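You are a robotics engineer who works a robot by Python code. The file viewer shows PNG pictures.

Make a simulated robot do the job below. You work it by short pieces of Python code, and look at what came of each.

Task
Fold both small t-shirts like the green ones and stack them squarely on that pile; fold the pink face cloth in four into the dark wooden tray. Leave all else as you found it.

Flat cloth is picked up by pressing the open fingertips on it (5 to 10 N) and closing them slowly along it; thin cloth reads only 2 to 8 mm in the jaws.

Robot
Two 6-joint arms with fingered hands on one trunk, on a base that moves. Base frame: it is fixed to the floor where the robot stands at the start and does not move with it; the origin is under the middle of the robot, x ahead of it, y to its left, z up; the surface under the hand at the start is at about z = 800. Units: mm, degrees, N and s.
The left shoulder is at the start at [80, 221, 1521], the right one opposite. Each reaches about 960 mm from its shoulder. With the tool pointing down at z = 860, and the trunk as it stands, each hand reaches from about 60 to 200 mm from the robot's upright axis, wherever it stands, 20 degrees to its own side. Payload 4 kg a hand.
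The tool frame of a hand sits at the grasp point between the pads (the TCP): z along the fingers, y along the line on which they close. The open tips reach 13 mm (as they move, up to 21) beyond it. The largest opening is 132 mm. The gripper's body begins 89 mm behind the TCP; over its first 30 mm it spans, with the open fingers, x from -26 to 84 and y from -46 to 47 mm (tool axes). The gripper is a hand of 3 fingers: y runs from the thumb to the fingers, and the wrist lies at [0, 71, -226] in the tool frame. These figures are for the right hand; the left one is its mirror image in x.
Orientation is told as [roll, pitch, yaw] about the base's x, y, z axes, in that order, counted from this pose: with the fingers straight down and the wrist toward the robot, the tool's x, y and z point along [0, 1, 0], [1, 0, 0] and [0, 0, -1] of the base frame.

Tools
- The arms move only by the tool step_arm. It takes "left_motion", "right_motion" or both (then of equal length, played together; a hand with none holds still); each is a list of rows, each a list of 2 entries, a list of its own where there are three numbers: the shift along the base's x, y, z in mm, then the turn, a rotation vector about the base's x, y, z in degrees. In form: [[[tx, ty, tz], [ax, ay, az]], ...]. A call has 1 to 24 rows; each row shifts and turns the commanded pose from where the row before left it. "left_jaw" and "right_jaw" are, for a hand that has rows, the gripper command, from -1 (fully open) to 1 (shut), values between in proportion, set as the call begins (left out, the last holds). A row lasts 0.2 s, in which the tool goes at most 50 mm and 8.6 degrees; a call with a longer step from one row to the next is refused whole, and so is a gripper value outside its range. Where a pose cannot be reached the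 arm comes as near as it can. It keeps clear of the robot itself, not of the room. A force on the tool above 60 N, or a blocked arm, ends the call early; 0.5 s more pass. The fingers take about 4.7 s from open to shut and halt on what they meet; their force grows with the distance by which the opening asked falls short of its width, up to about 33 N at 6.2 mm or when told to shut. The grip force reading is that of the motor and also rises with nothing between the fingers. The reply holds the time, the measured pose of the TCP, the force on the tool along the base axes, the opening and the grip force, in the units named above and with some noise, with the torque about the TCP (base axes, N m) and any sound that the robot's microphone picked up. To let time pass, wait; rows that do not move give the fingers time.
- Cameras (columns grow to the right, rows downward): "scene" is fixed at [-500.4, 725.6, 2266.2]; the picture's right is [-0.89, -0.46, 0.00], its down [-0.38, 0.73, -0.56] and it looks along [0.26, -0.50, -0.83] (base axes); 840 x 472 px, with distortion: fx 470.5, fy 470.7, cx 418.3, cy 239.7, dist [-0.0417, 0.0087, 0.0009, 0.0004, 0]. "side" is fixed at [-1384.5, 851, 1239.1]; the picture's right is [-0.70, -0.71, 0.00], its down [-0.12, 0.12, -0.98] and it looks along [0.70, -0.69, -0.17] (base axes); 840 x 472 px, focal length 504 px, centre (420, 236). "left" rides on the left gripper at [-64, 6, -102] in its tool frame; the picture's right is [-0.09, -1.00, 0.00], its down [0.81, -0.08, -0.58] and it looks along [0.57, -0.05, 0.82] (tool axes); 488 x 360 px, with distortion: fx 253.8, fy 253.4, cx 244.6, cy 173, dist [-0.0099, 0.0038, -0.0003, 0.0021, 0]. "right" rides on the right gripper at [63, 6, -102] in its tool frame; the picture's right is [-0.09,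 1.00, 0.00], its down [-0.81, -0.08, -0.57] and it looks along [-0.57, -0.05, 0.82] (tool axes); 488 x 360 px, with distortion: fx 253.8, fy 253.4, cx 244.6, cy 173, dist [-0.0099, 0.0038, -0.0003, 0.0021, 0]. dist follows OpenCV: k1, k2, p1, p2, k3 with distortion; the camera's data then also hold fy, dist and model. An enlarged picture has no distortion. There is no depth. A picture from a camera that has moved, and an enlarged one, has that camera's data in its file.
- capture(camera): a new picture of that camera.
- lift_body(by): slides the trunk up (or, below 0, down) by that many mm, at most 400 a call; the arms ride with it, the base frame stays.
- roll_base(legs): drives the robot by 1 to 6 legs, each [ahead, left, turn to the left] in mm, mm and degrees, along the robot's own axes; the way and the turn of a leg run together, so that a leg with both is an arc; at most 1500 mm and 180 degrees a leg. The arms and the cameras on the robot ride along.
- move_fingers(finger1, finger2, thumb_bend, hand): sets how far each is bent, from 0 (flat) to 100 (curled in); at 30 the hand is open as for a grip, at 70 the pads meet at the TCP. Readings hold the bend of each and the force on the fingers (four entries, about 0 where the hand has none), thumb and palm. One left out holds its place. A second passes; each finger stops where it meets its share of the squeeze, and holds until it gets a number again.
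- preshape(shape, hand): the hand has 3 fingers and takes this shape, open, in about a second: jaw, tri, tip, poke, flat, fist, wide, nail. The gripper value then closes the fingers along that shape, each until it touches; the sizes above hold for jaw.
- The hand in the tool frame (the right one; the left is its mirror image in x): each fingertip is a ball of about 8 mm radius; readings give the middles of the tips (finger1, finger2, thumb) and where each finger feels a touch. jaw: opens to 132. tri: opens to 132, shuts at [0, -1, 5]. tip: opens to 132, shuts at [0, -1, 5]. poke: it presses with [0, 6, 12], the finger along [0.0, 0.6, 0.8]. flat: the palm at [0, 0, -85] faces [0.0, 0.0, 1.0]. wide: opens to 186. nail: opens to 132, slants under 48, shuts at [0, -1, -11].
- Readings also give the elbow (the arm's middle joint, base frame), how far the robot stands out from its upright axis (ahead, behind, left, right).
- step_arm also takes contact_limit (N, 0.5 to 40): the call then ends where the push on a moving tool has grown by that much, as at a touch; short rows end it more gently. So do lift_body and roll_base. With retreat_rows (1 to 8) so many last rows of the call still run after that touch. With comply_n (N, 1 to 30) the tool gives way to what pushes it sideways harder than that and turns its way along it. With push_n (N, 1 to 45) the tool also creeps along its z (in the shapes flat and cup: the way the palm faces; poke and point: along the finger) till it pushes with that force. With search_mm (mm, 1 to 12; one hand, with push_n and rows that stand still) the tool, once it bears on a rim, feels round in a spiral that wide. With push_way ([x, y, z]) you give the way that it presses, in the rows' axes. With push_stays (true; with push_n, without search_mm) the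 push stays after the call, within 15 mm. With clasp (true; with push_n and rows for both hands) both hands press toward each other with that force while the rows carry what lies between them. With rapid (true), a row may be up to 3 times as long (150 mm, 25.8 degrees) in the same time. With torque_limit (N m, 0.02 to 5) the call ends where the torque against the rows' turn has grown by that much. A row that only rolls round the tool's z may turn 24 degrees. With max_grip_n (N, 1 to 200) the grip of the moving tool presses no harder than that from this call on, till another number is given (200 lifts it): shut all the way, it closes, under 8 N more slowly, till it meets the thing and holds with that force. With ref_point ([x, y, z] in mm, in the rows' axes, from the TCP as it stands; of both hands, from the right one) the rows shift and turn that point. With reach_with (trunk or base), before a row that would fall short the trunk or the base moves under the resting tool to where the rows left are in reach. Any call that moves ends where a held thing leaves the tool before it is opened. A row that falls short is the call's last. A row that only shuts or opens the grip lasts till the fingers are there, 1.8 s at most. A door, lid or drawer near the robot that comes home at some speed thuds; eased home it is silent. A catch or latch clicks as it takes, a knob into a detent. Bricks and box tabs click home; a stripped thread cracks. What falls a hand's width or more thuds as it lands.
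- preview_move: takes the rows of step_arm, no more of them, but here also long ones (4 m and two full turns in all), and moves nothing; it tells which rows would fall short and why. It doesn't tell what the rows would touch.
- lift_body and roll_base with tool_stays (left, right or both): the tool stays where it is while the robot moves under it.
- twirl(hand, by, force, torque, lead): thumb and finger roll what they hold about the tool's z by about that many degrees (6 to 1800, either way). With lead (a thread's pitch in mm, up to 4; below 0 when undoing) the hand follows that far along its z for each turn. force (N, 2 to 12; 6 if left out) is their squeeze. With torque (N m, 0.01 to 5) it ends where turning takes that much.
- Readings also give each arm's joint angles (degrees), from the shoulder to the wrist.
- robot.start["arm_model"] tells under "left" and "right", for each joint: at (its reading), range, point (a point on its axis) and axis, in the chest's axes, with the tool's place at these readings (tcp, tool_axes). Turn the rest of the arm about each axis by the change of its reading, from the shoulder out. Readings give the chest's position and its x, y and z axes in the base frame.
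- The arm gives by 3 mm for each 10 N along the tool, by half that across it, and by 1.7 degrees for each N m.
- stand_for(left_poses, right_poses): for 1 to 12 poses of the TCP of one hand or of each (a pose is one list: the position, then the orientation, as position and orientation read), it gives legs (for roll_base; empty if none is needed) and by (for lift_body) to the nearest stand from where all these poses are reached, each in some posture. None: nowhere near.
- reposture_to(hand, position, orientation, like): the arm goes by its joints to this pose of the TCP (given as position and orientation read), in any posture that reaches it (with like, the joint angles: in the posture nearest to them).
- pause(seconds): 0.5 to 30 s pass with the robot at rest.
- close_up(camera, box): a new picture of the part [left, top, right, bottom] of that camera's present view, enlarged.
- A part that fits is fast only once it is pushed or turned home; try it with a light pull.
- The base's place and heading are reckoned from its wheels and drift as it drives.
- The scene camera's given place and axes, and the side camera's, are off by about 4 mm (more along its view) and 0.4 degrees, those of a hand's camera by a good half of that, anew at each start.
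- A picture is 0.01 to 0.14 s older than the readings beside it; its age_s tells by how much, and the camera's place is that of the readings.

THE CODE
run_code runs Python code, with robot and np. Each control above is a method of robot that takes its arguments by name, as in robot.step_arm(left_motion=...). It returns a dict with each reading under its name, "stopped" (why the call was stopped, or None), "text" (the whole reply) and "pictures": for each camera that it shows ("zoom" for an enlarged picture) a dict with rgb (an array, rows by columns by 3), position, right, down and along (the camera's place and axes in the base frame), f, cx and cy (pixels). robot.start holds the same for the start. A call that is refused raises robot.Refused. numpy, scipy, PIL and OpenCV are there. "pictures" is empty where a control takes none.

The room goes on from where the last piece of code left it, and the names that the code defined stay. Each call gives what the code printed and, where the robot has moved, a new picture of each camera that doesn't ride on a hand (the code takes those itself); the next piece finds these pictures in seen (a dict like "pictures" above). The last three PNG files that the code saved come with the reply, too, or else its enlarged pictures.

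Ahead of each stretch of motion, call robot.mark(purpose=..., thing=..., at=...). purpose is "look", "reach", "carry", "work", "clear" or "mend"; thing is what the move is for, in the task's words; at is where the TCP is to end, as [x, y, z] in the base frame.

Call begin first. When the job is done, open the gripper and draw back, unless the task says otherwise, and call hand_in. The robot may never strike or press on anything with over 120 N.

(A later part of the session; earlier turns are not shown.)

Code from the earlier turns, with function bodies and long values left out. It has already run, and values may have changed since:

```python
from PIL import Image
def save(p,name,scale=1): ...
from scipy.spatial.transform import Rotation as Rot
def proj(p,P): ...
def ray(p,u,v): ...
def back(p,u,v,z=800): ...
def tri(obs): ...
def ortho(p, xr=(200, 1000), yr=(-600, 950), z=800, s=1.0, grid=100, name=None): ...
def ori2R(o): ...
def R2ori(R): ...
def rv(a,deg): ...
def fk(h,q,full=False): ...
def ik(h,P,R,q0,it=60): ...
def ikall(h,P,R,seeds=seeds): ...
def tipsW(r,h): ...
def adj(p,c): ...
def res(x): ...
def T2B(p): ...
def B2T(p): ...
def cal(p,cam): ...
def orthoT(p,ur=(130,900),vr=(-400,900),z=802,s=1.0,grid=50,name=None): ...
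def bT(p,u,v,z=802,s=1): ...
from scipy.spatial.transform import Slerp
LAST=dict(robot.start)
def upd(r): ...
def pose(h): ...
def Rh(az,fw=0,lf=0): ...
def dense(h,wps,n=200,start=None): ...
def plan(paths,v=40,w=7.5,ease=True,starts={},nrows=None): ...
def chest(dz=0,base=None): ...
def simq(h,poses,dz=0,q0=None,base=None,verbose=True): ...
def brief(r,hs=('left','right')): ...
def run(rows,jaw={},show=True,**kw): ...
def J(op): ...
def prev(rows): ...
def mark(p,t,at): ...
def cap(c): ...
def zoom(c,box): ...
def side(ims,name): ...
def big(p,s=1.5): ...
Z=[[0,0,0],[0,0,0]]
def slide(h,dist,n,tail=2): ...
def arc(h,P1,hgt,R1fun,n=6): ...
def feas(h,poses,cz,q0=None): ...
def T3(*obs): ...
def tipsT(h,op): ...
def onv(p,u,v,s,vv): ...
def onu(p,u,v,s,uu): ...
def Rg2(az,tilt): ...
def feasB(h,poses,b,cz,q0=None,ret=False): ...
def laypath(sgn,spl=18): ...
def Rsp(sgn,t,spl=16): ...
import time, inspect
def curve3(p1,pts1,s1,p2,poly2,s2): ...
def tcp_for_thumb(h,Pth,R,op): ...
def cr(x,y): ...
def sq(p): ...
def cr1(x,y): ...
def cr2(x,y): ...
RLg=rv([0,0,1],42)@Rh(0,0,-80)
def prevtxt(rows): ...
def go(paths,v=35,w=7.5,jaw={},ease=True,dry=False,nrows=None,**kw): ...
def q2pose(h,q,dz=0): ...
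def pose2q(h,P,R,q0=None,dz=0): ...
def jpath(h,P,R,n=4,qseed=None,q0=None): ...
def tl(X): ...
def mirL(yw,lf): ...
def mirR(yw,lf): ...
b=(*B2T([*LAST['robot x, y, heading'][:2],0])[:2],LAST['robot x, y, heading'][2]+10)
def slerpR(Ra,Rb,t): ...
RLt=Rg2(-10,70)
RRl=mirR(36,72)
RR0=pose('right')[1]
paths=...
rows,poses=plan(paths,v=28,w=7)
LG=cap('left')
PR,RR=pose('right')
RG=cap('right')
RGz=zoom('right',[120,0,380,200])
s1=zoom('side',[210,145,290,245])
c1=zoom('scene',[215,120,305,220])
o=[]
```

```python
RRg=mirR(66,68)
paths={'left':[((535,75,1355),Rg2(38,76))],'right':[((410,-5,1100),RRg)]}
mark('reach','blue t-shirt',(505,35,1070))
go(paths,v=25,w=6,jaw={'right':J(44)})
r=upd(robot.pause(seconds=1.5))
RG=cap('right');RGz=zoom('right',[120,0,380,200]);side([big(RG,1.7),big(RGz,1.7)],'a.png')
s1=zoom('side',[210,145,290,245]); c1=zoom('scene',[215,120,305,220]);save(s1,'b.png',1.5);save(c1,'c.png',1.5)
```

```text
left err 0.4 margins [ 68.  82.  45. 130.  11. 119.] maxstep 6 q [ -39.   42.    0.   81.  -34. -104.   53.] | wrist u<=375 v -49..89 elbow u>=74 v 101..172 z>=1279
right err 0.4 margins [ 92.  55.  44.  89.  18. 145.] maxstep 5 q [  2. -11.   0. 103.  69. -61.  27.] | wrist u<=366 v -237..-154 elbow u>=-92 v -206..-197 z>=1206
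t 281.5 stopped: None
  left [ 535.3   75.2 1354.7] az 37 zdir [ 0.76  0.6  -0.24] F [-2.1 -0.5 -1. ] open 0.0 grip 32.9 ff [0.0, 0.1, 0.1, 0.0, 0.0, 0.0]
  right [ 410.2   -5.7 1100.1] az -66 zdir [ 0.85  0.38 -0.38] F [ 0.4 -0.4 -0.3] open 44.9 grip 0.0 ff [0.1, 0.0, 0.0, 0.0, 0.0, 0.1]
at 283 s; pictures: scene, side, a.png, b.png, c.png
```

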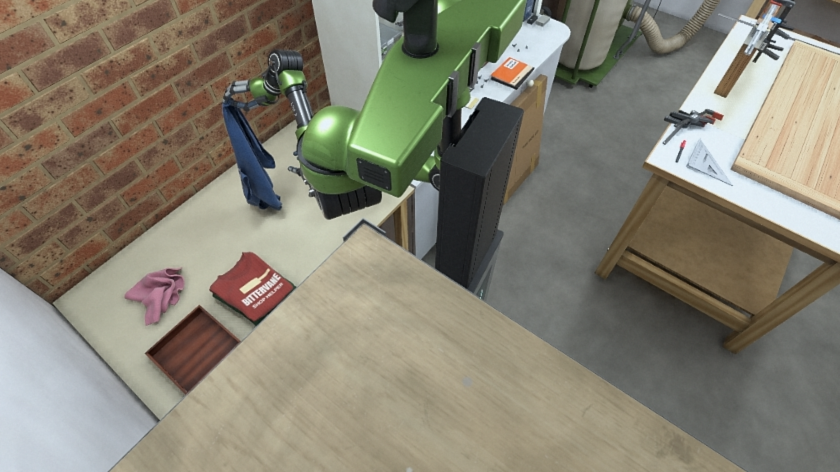

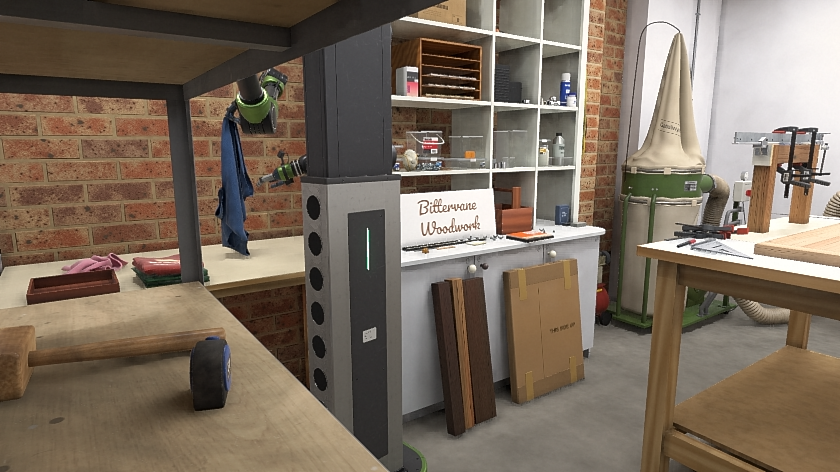

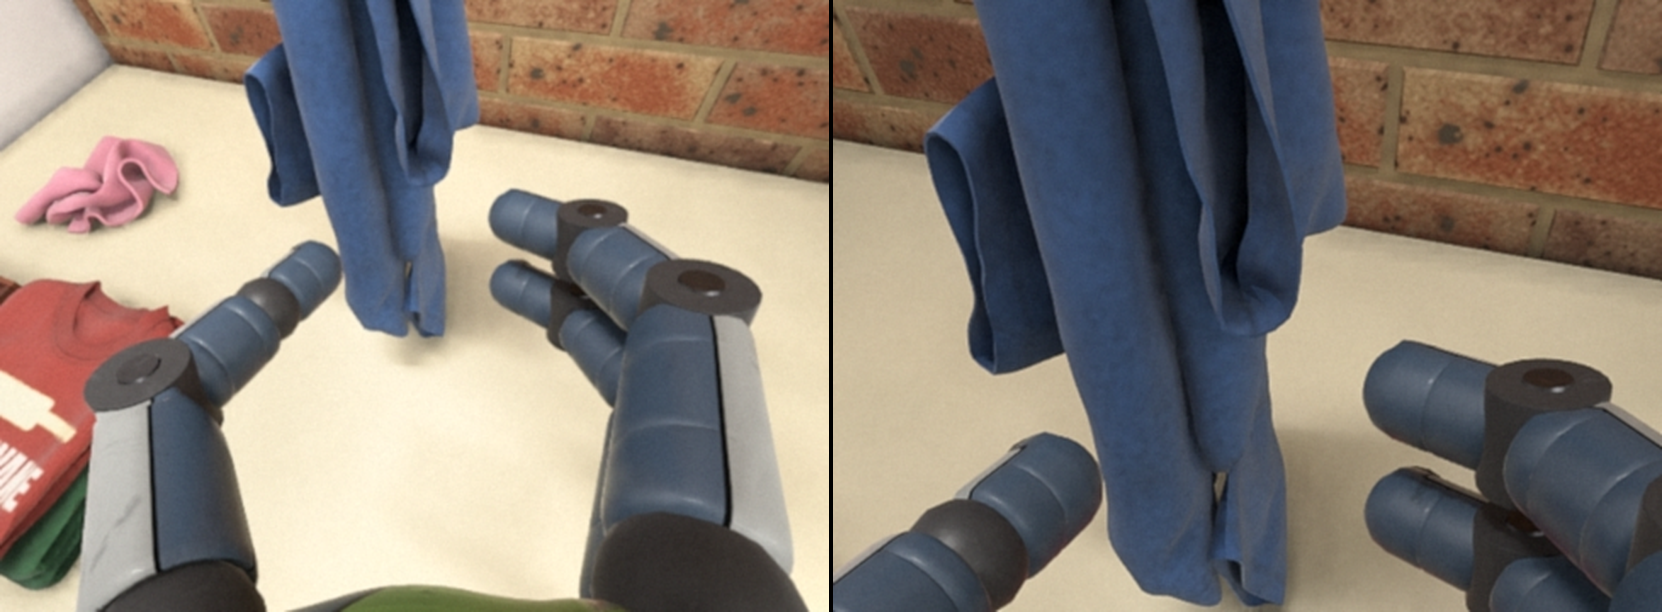

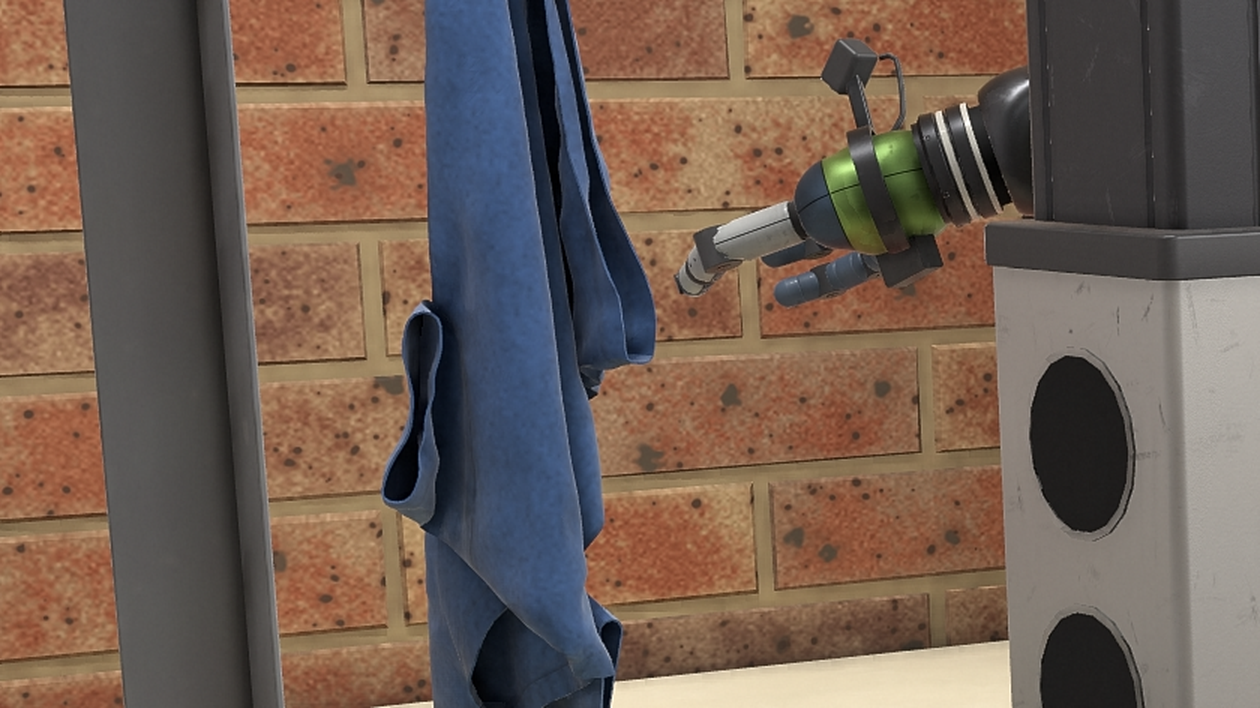

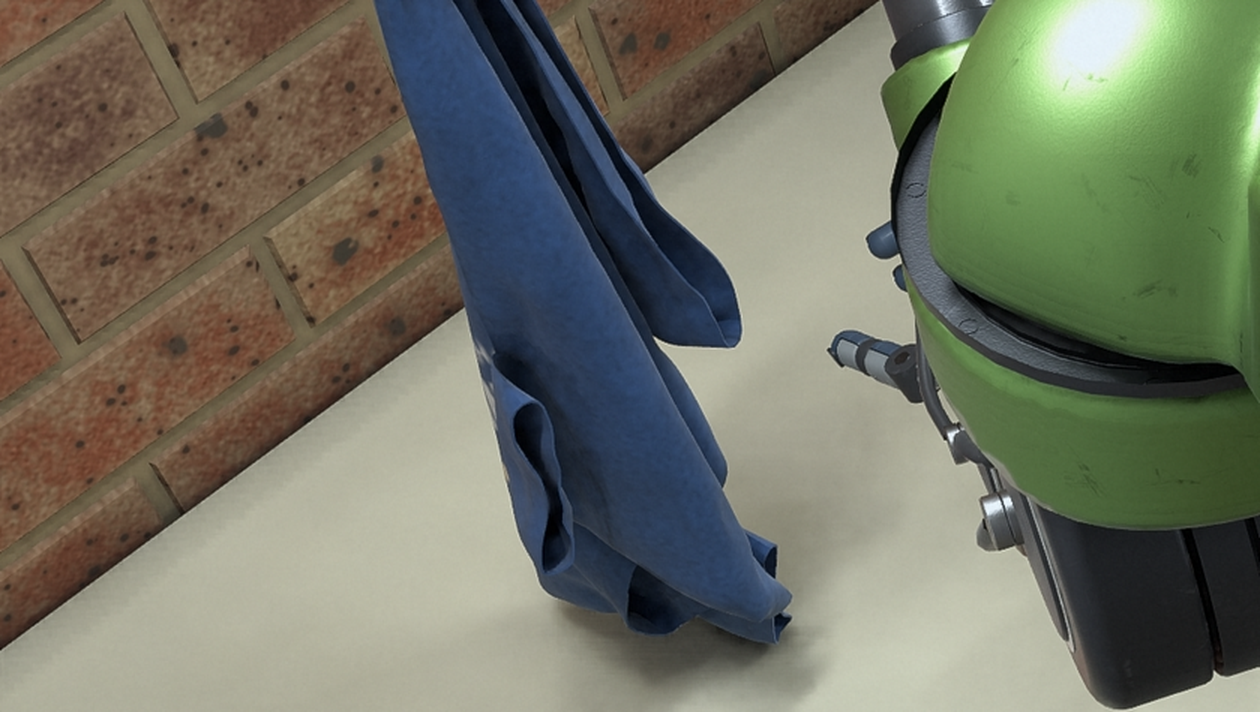

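```python
PR,RR=pose('right')
def tr(X): return (RR.T@(np.array(X)-PR)).round(1)
RGz=zoom('right',[120,0,380,200]); s1=zoom('side',[210,145,290,245]); c1=zoom('scene',[215,120,305,220])
side([big(RGz,1.7),Image.fromarray(s1['rgb']).resize((1260,708)).crop((400,0,900,612)),Image.fromarray(c1['rgb']).resize((1260,708)).crop((500,0,900,612))],'a.png')
for nm,o in (('A',((s1,628,362,1.5),(c1,727,346,1.5),(RGz,1225-833,328,1.7))),('A2',((s1,651,360,1.5),(c1,738,344,1.5),(RGz,1280-833,328,1.7))),('seam',((s1,580,365,1.5),(c1,655,335,1.5)))):
    X,e=T3(*o);print(nm,X,e,tr(X))
o=curve3(s1,[(622,320),(608,260),(580,180)],1.5,c1,[(727,346),(705,298),(660,250),(620,190),(570,100)],1.5);print([tr(x) for x in o])
o=curve3(s1,[(653,320),(640,260),(605,180)],1.5,c1,[(738,344),(738,300),(720,258),(660,190),(600,100)],1.5);print([tr(x) for x in o])
```

```text
A [ 493.5   36.2 1047.4] [[-0.8, -0.1], [1.6, 2.0], [1.6, -3.2]] [-13.8  -4.1 106.2]
A2 [ 497.6   24.5 1044.8] [[-3.1, 3.2], [3.2, -5.7], [-4.4, 0.2]] [-16.5   8.2 106.2]
seam [ 534.5   50.7 1043.1] [[-0.1, 0.1], [-0.2, 0.1]] [ -1.4  -0.7 147.9]
(622, 320) -> [ 497.3   36.5 1070.2] [712. 314.] err 0.4
(608, 260) -> [ 562.8   24.  1099. ] [627. 200.] err 0.4
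(580, 180) -> [ 430.1   72.6 1150.7] [707. 302.] err 0.4
[array([  8.7,  -2.9, 100.9]), array([ 56. ,  35.1, 140.8]), array([ 65.6, -63.4,  27.4])]
(653, 320) -> [ 502.8   18.  1068.9] [734. 290.] err 0.4
(640, 260) -> [ 528.5   15.8 1100.7] [685. 218.] err 0.4
(605, 180) -> [ 421.8   61.9 1150.7] [736. 296.] err 0.4
[array([ 6.6, 16.2, 99.1]), array([ 44.6,  28.6, 108. ]), array([ 61.1, -57. ,  16.3])]
at 283 s; pictures: a.png
```

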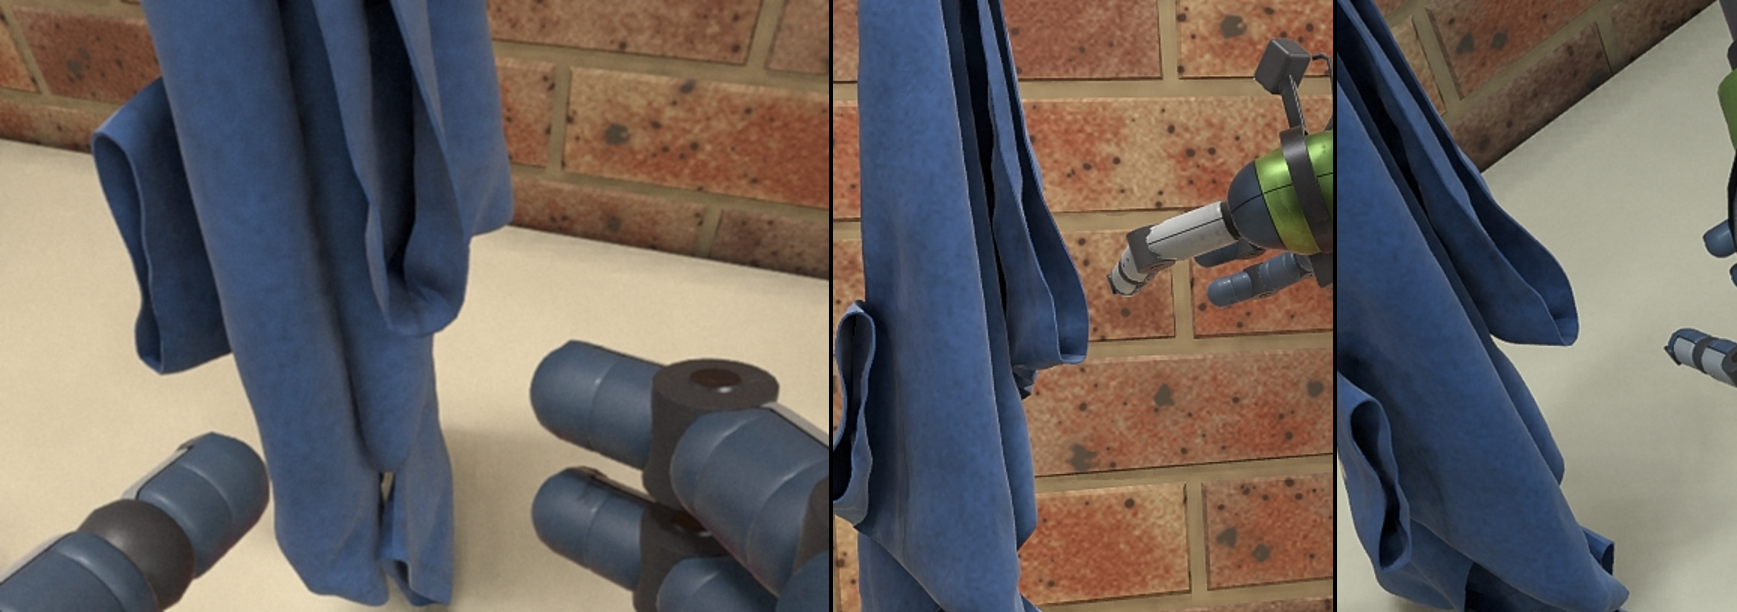

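```python
Pg=PR+RR@np.array([13,7,122.]);print(Pg)
Rg_=mirR(64,79)
go({'right':[(Pg-45*Rg_[:,2],Rg_),(Pg,Rg_)]},v=20,jaw={'right':J(40)})
a=cap('right')
mark('work','blue t-shirt',Pg)
run({'right':[Z]},jaw={'right':1})
b_=cap('right');side([big(a),big(b_)],'a.png')
save(zoom('scene',[215,120,305,220]),'b.png')
```

```text
[ 520.65302642   36.05266472 1066.23334636]
right err 0.4 margins [105.  56.  46.  76.  55. 147.] maxstep 6 q [ -0.   8.   0.  69.  88. -56.  -2.] | wrist u<=352 v -154..-124 elbow u>=-84 v -201..-181 z>=1206
t 285.3 stopped: None
  right [ 521.3   36.7 1065.8] az -64 zdir [ 0.89  0.42 -0.19] F [ 0.2 -0.7 -0.3] open 40.0 grip 0.1 ff [0.1, 0.1, 0.1, 0.0, 0.0, 0.0]
t 288.4 stopped: None
  right [ 521.    36.1 1065.9] az -64 zdir [ 0.89  0.42 -0.19] F [ 0.4 -0.4 -0.2] open 0.0 grip 32.7 ff [0.0, 0.0, 0.0, 0.0, 0.0, 0.1]
at 289 s; pictures: scene, side, a.png, b.png
```

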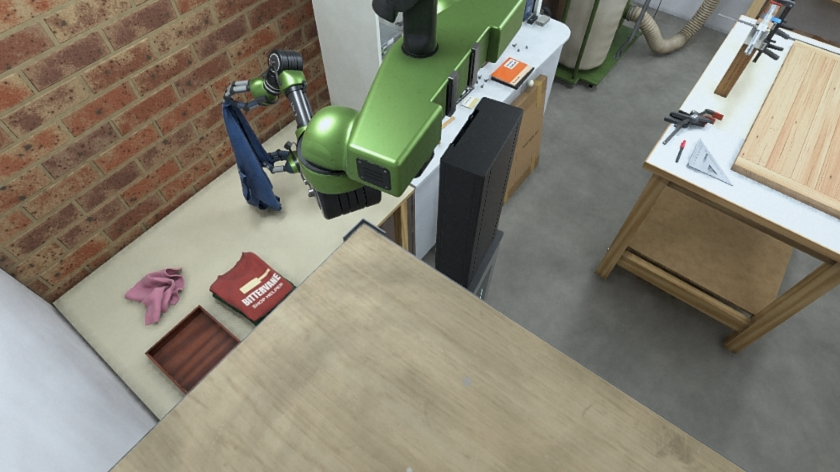

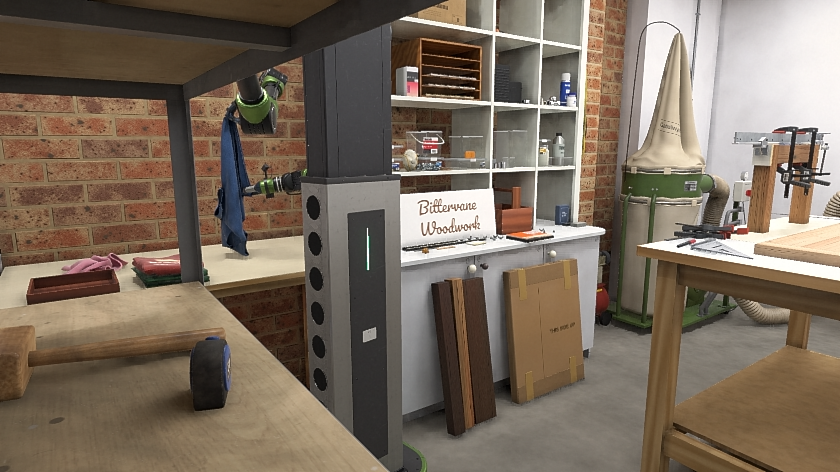

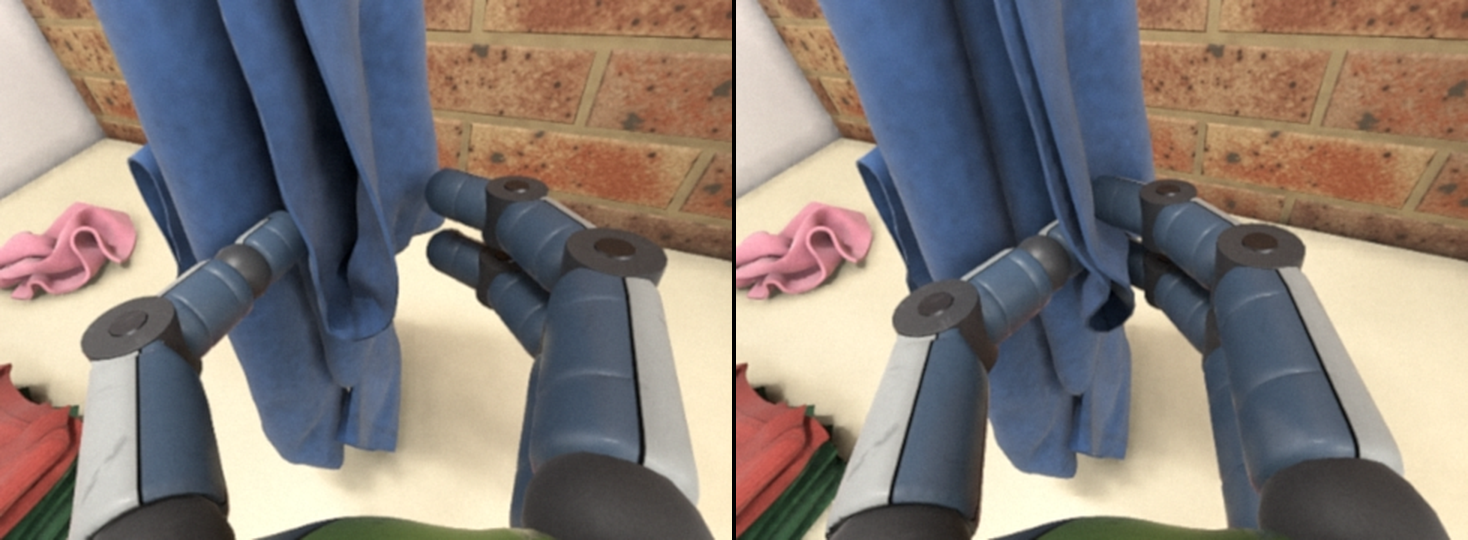

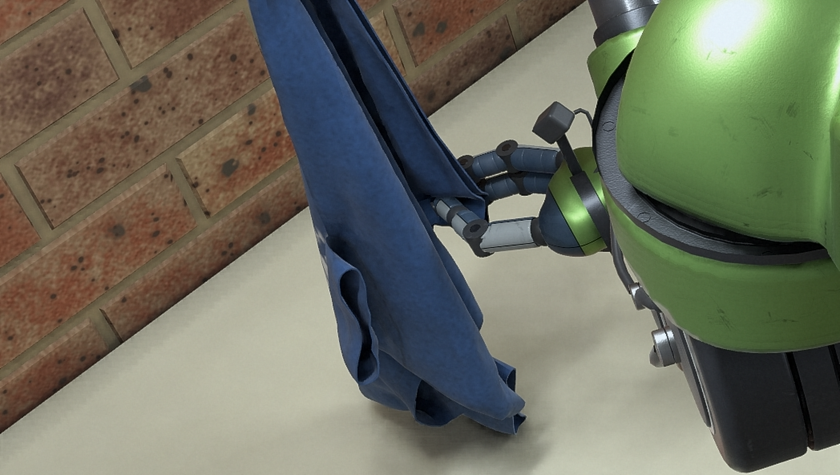

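```python
RR0=pose('right')[1];RL0=pose('left')[1];RRt=Rg2(4,70);RLt=Rg2(-2,70)
paths={'left':[((540,82,1352),slerpR(RL0,RLt,.4)),((548,92,1340),slerpR(RL0,RLt,.8)),((560,100,1325),RLt)],
 'right':[((530,-75,1115),slerpR(RR0,RRt,.4)),((548,-170,1215),slerpR(RR0,RRt,.8)),((560,-200,1325),RRt)]}
rows,poses=plan(paths,v=28,w=7)
print([round(np.linalg.norm(a[0]-b[0])) for a,b in zip(poses['left'],poses['right'])])
mark('work','blue t-shirt',(560,-200,1325))
go(paths,v=28,w=7)
RG=cap('right');LG=cap('left');side([big(LG,1.5),big(RG,1.5)],'a.png')
s1=zoom('side',[200,105,330,255]); c1=zoom('scene',[220,40,380,225]);save(s1,'b.png',1.5);save(c1,'c.png',1.5)
```

```text
[291, 289, 287, 285, 284, 285, 285, 286, 287, 289, 290, 291, 292, 295, 298, 300]
left err 0.2 margins [ 68.  83.  50. 131.  11. 120.] maxstep 3 q [-24.  32.   0.  96.  -6. -99.  10.] | wrist u<=373 v -44..106 elbow u>=86 v 104..179 z>=1287
right err 0.4 margins [ 94.  72.  31.  81.   8. 162.] maxstep 9 q [  12.   21.    0.  116.    3. -107.   -4.] | wrist u<=372 v -223..-132 elbow u>=14 v -205..-184 z>=1213
t 292.4 stopped: None
  left [ 560.1   99.9 1325.3] az -1 zdir [ 0.94 -0.03 -0.34] F [-1.7 -0.5 -1.8] open 0.0 grip 33.0 ff [0.0, 0.1, 0.0, 0.0, 0.0, 0.0]
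  right [ 560.  -199.7 1324.9] az 4 zdir [ 0.93  0.07 -0.35] F [ 0.2  1.2 -0.3] open 0.0 grip 33.7 ff [0.0, 0.0, 0.0, 0.0, 0.1, 0.0]
at 293 s; pictures: scene, side, a.png, b.png, c.png
```

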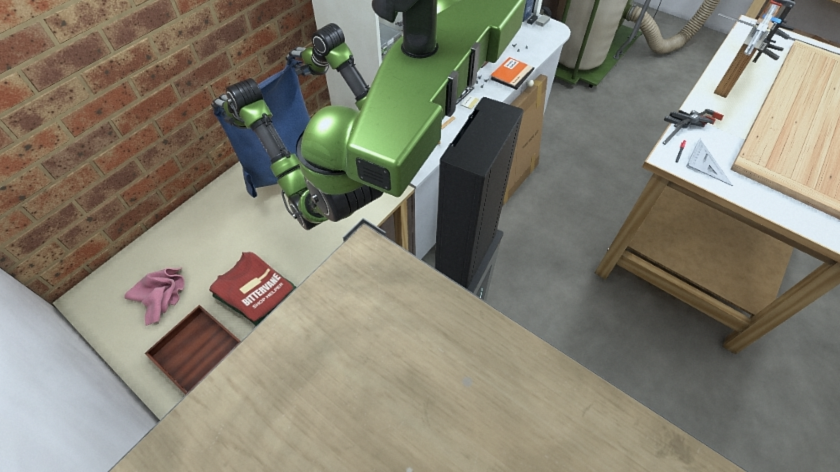

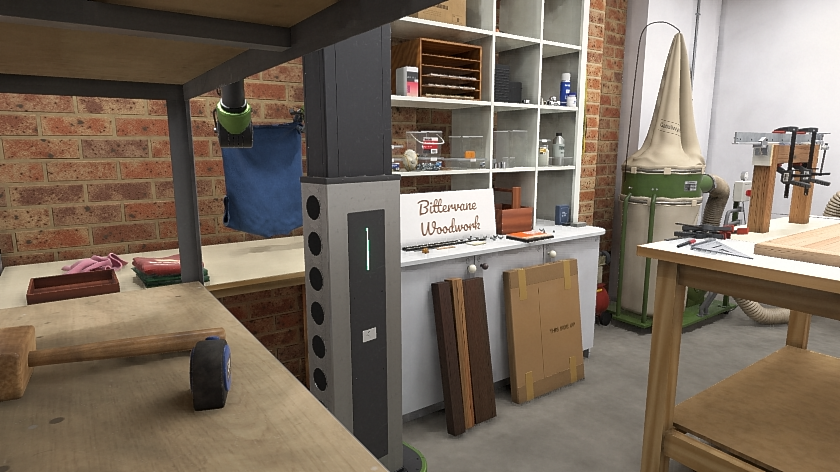

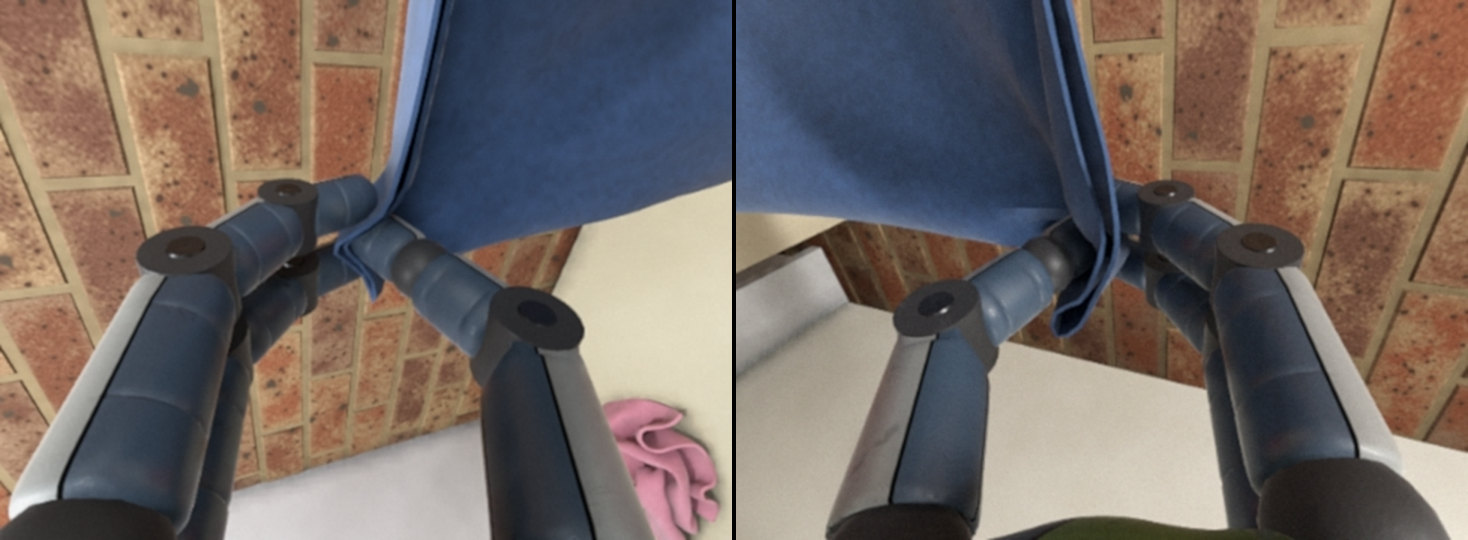

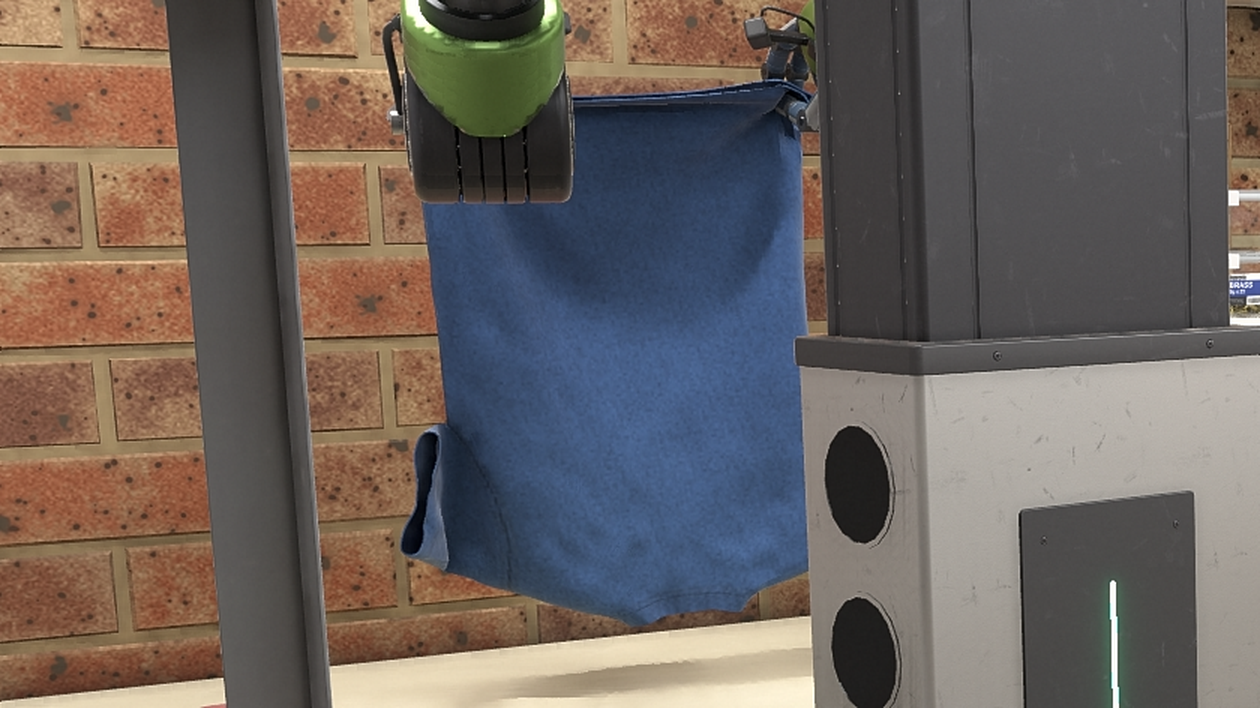

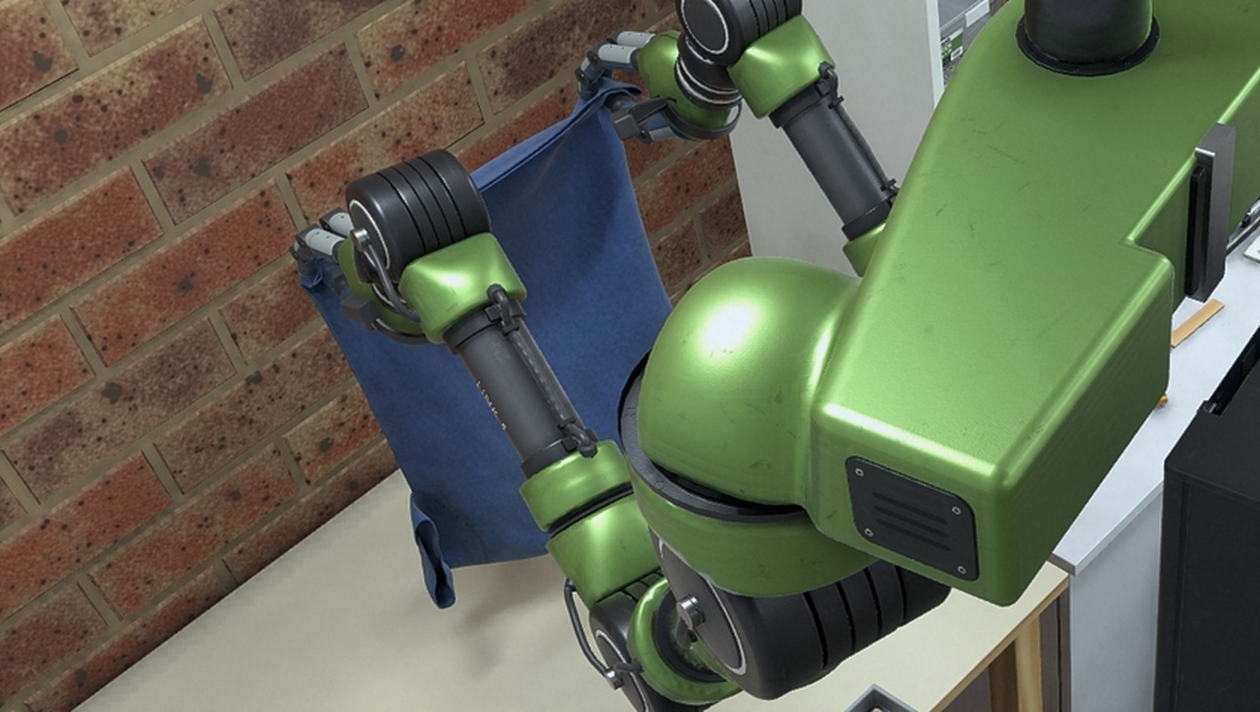

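```python
sc=cap('scene');sd=cap('side')
print('bench corner',T3((sc,644,161,1),(sd,637,247,1)))
print('bench leg foot',bT(sc,603,275,z=0),bT(sc,733,348,z=0))
print('counter',bT(sc,565,25,z=777),bT(sc,440,150,z=777))
vc=-50
def flap(sg,u,w0,w1,az,h=100):
    return [((u,vc+sg*(w0+(w1-w0)*t),818+h*np.sin(np.pi*t)),Rh(az)) for t in np.linspace(0,1,5)]
for b in ((-100,-50,0),(-160,-50,0),(-50,-50,0)):
  for cz in (1400,1480):
    o=[]
    for sg in (1,-1):
        for h in ('left','right'):
            for u,w0,w1 in ((560,140,45),(250,215,-30)):
                ms=[feasB(h,flap(sg,u,w0,w1,az),b,cz) for az in (90,-90)]
                o.append('%s%s%s:%s'%('LR'[sg<0],h[0],'F' if u>400 else 'N',[None if m is None else round(m) for m in ms]))
    print(b,cz,' '.join(o))
```

```text
bench corner (array([-519.7, -990.1,  892.5]), [[0.4, -0.1], [-0.4, 0.3]])
bench leg foot [ -617.4 -1050.      0. ] [-1342.3 -1062.6     0. ]
counter [  268.8 -1876.9   777. ] [ 236.8 -624.7  777. ]
(-100, -50, 0) 1400 LlF:[19, None] LlN:[9, None] LrF:[None, None] LrN:[None, 21] RlF:[None, None] RlN:[21, None] RrF:[None, 19] RrN:[None, 9]
(-100, -50, 0) 1480 LlF:[None, None] LlN:[19, None] LrF:[None, None] LrN:[None, 33] RlF:[None, None] RlN:[33, None] RrF:[None, None] RrN:[None, 19]
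(-160, -50, 0) 1400 LlF:[None, None] LlN:[8, None] LrF:[None, None] LrN:[None, 26] RlF:[None, None] RlN:[26, None] RrF:[None, None] RrN:[None, 8]
(-160, -50, 0) 1480 LlF:[None, None] LlN:[18, None] LrF:[None, None] LrN:[None, 35] RlF:[None, None] RlN:[35, None] RrF:[None, None] RrN:[None, 18]
(-50, -50, 0) 1400 LlF:[16, 1] LlN:[4, None] LrF:[None, 13] LrN:[None, 16] RlF:[14, None] RlN:[16, None] RrF:[1, 16] RrN:[None, 4]
(-50, -50, 0) 1480 LlF:[18, None] LlN:[16, None] LrF:[None, None] LrN:[None, 28] RlF:[None, None] RlN:[28, None] RrF:[None, 18] RrN:[None, 16]
at 296 s; pictures: none, as the robot has not moved
```

```python
t0=time.time()
def bestaz(h,f,azs,b,cz):
    r=[(feasB(h,f(az),b,cz),az) for az in azs];r=[(round(m),a) for m,a in r if m is not None]
    return sorted(r,reverse=True)[:2]
for b in ((-50,-50,0),(-50,-50,10),(-50,-110,10),(-30,-120,20),(-30,-50,20),(-30,-150,30)):
  for cz in (1420,):
    F=bestaz('right',lambda az:flap(1,560,140,45,az),(-110,-90,-70,90,110),b,cz)
    N=bestaz('left',lambda az:flap(1,250,215,-30,az),(70,90,110,130,-90),b,cz)
    Ly=[feasB(h,[((565,vc+s*150,z),Rg2(0,t)) for z,t in((860,35),(815,30))],b,cz) for h,s in(('left',1),('right',-1))]
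    print(b,cz,'far',F,'near',N,'lay',[None if m is None else round(m) for m in Ly])
print(time.time()-t0)
```

```text
(-50, -50, 0) 1420 far [(17, -110), (5, -90)] near [(7, 90), (5, 110)] lay [10, 10]
(-50, -50, 10) 1420 far [(33, -110), (27, -90)] near [(12, 90), (9, 110)] lay [13, 8]
(-50, -110, 10) 1420 far [(21, -110), (12, -90)] near [(8, 110), (6, 130)] lay [13, 9]
(-30, -120, 20) 1420 far [(32, -90), (28, -110)] near [(11, 110), (8, 130)] lay [14, 7]
(-30, -50, 20) 1420 far [(33, -110), (26, -90)] near [(13, 90), (12, 110)] lay [15, 7]
(-30, -150, 30) 1420 far [(31, -90), (25, -110)] near [(13, 130), (13, 110)] lay [18, 7]
1.5125601291656494
at 296 s; pictures: none, as the robot has not moved
```

```python
def baseT():
    x,y,hd=LAST['robot x, y, heading'];p=B2T([x,y,0]);return np.array([p[0],p[1],hd+10])
def rollT(u,v,hd=None,**kw):
    b=baseT();d=rv([0,0,1],-b[2])@np.array([u-b[0],v-b[1],0]);turn=0 if hd is None else hd-b[2]
    if abs(turn)>0.5:
        th=np.radians(turn);d=rv([0,0,1],-turn/2)@d*(th/2)/np.sin(th/2)
    r=upd(robot.roll_base(legs=[[round(d[0],1),round(d[1],1),round(turn,1)]],**kw));brief(r);print('base',baseT().round(1),'chest z',LAST['chest position'][2]);return r
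mark('carry','blue t-shirt',(100,-50,865))
rollT(-514,-50)
wp=[(150,-95,1292,70),(108,-70,1170,58),(100,-50,1005,38)]
paths={'left':[((u,v+150,z),Rg2(-3,t)) for u,v,z,t in wp],'right':[((u,v-150,z),Rg2(3,t)) for u,v,z,t in wp]}
go(paths,v=25,dry=True)
```

```text
t 298.9 stopped: None
  left [ 221.4   40.1 1324.4] az -2 zdir [ 0.94 -0.04 -0.34] F [-2.5 -0.4 -2.4] open 0.0 grip 33.1 ff [0.0, 0.0, 0.0, 0.0, 0.0, 0.0]
  right [ 218.  -259.6 1324.1] az 3 zdir [ 0.93  0.06 -0.35] F [ 0.4  0.3 -0.4] open 0.0 grip 32.8 ff [0.1, 0.1, 0.0, 0.0, 0.1, 0.1]
base [-515.8  -44.4    9.6] chest z 1583.4
left err 0.5 margins [ 82.  79.  37. 158.  13. 162.] maxstep 5 q [-19.  18.   0.  76.   0. -96.   6.] | wrist u<=20 v 51..104 elbow u>=-358 v 126..161 z>=1225
right err 0.4 margins [ 95.  67.  20. 161.   7. 168.] maxstep 5 q [   3.    6.    0.   92.    0. -100.    3.] | wrist u<=19 v -268..-204 elbow u>=-358 v -257..-242 z>=1208
ok 17 rows
at 299 s; pictures: scene, side
```

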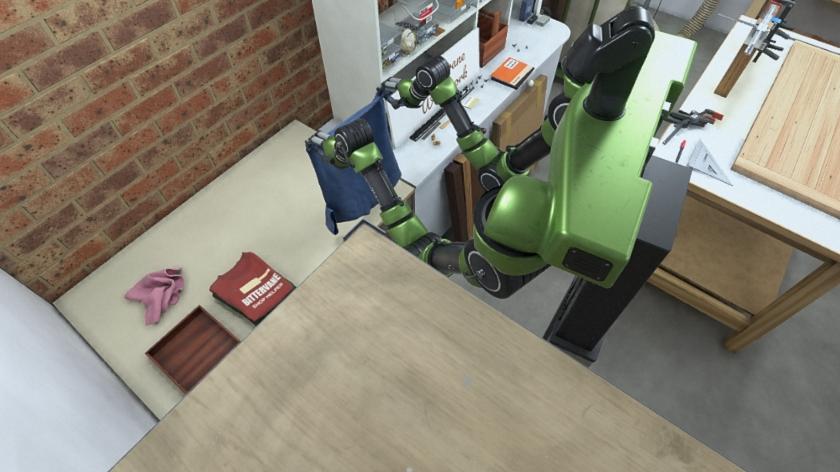

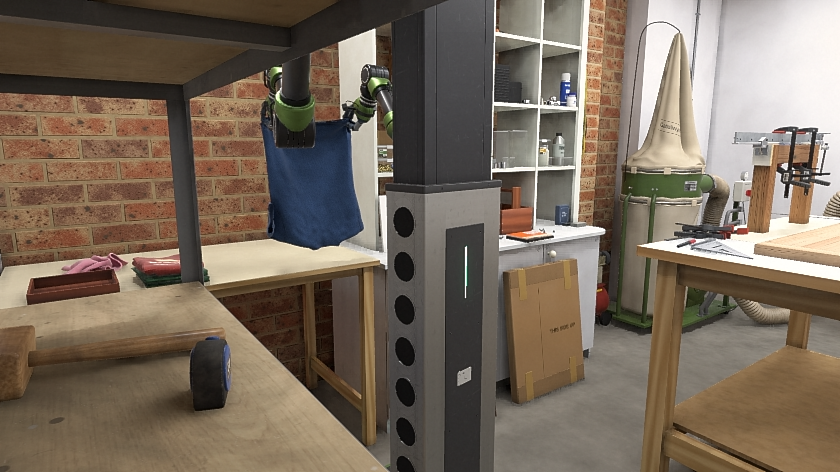

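```python
go(paths,v=25)
r=upd(robot.lift_body(by=-135)); brief(r); print(r['chest position'])
s1=zoom('side',[240,200,400,400]); save(s1,'a.png',1.5)
RG=cap('right');LG=cap('left');side([big(LG,1.5),big(RG,1.5)],'b.png')
```

```text
left err 0.5 margins [ 82.  79.  37. 158.  13. 162.] maxstep 5 q [-19.  18.   0.  76.   0. -96.   6.] | wrist u<=20 v 51..104 elbow u>=-358 v 126..161 z>=1225
right err 0.4 margins [ 95.  67.  20. 161.   7. 168.] maxstep 5 q [   3.    6.    0.   92.    0. -100.    3.] | wrist u<=19 v -268..-204 elbow u>=-358 v -257..-242 z>=1208
t 306.2 stopped: None
  left [  99.   100.2 1006.1] az -3 zdir [ 0.61 -0.03 -0.79] F [-0.4 -0.7 -0.5] open 0.0 grip 33.6 ff [0.0, 0.0, 0.0, 0.0, 0.0, 0.0]
  right [  98.6 -199.7 1006.2] az 3 zdir [ 0.61  0.03 -0.79] F [-0.1  0.8 -0.2] open 0.0 grip 33.0 ff [0.0, 0.0, 0.1, 0.0, 0.0, 0.1]
t 308.3 stopped: None
  left [ 99.1 100.1 871.1] az -3 zdir [ 0.61 -0.03 -0.79] F [-1.1 -0.3 -0.4] open 0.0 grip 33.3 ff [0.0, 0.0, 0.0, 0.0, 0.0, 0.1]
  right [  99.  -199.4  872. ] az 3 zdir [ 0.61  0.03 -0.79] F [-0.5  0.7  0.3] open 0.0 grip 33.0 ff [0.0, 0.1, 0.0, 0.0, 0.0, 0.1]
[-513.4, 45.6, 1447.9]
at 309 s; pictures: scene, side, a.png, b.png
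```

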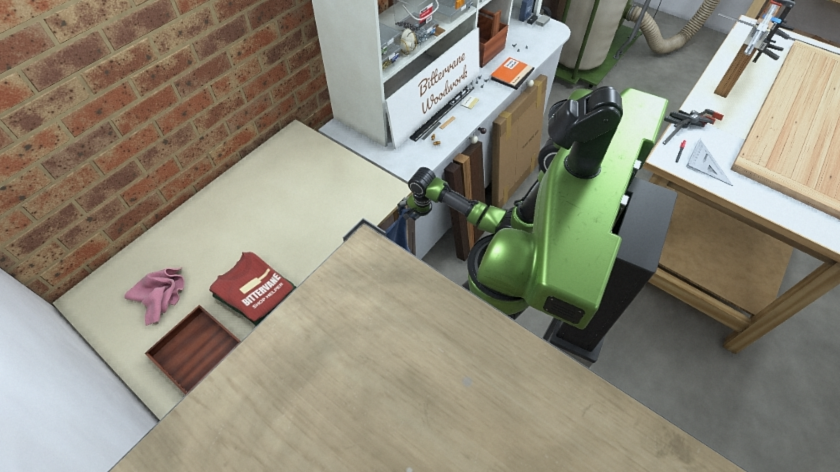

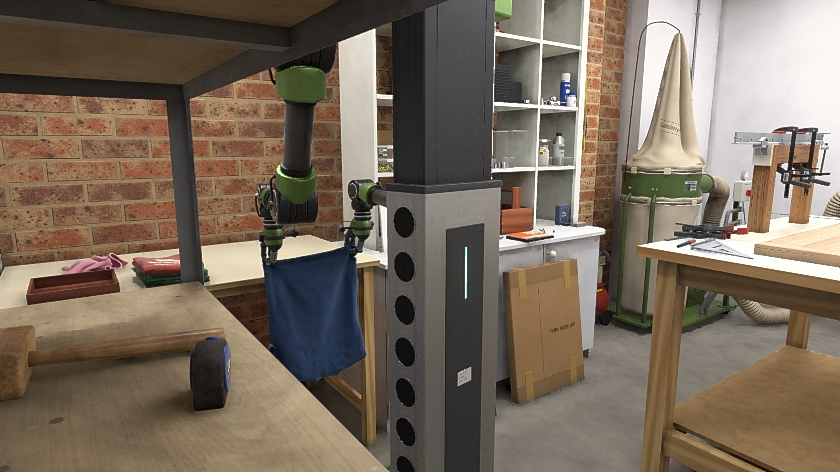

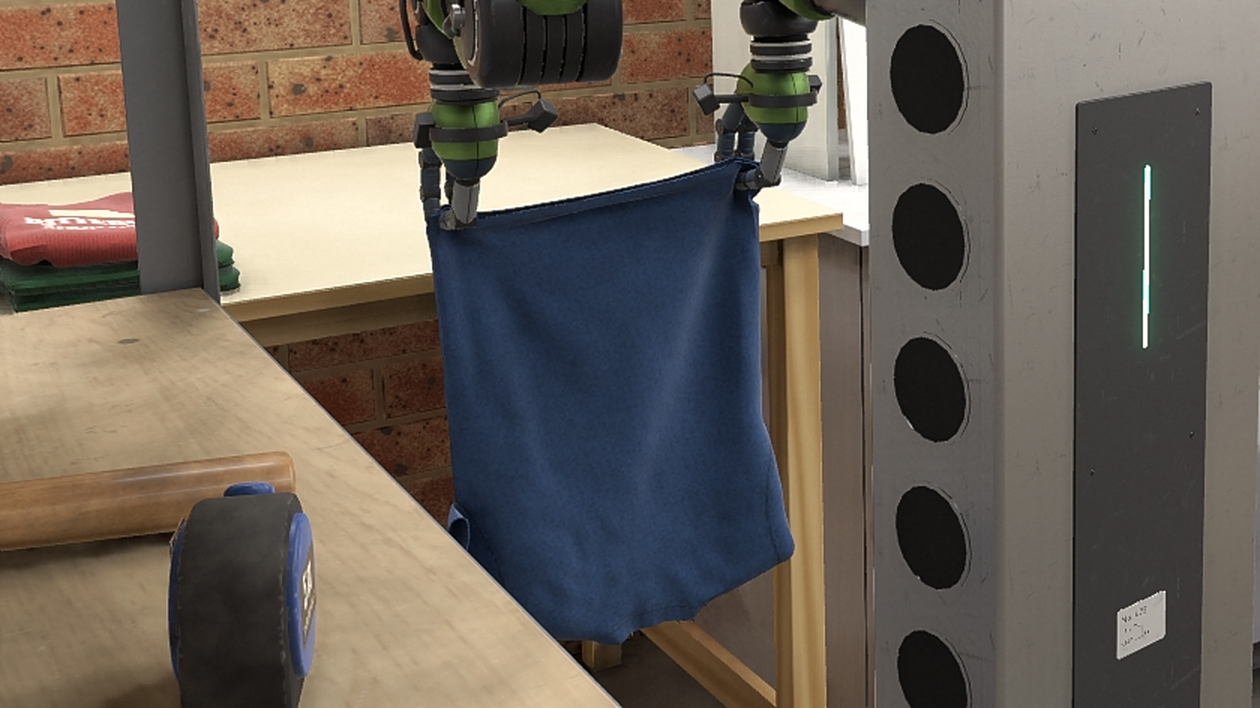

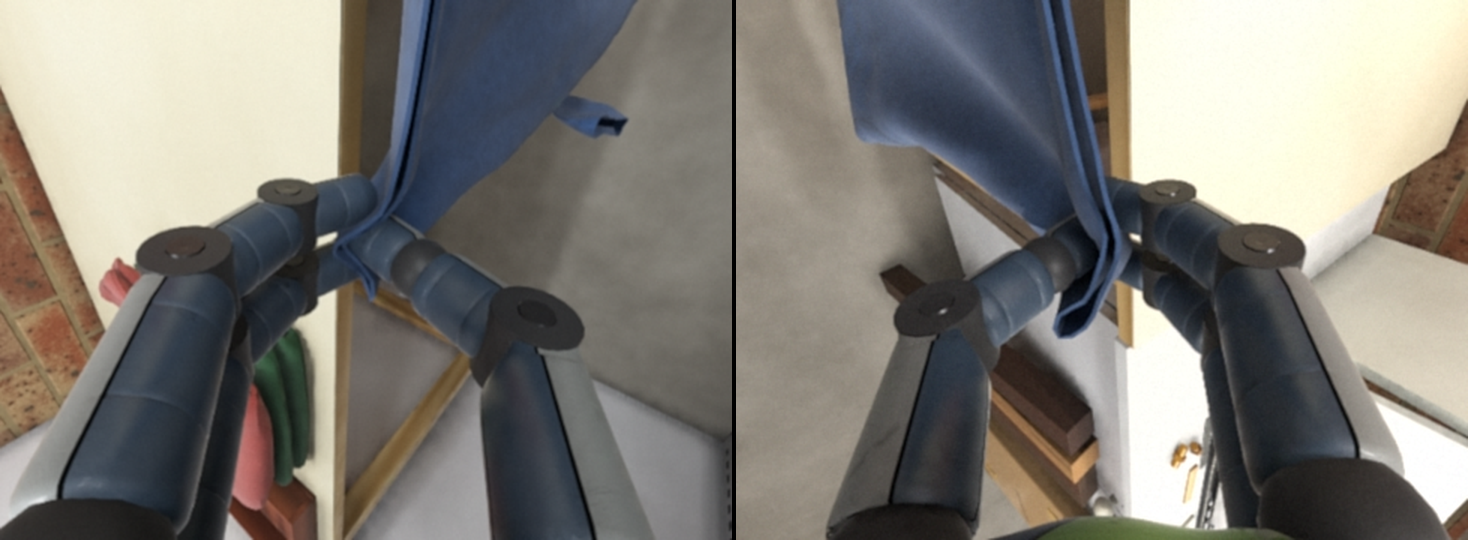

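```python
save(zoom('side',[320,300,380,385]),'c.png')
mark('work','blue t-shirt',(565,-50,871))
rollT(-275,-47)
s1=zoom('side',[220,210,380,370]); save(s1,'a.png',1.5)
c1=zoom('scene',[280,130,440,270]); save(c1,'b.png',1.5)
```

```text
t 310.8 stopped: None
  left [325.5  95.8 872.2] az -3 zdir [ 0.62 -0.03 -0.79] F [-0.5 -0.3 -1.4] open 0.0 grip 33.0 ff [0.1, 0.0, 0.0, 0.0, 0.0, 0.1]
  right [ 325.3 -203.8  872.8] az 3 zdir [ 0.62  0.03 -0.79] F [-0.6  1.2 -0.5] open 0.0 grip 32.6 ff [0.0, 0.0, 0.0, 0.0, 0.0, 0.0]
base [-285.2  -50.     9.6] chest z 1448.1
at 312 s; pictures: scene, side, c.png, a.png, b.png
```

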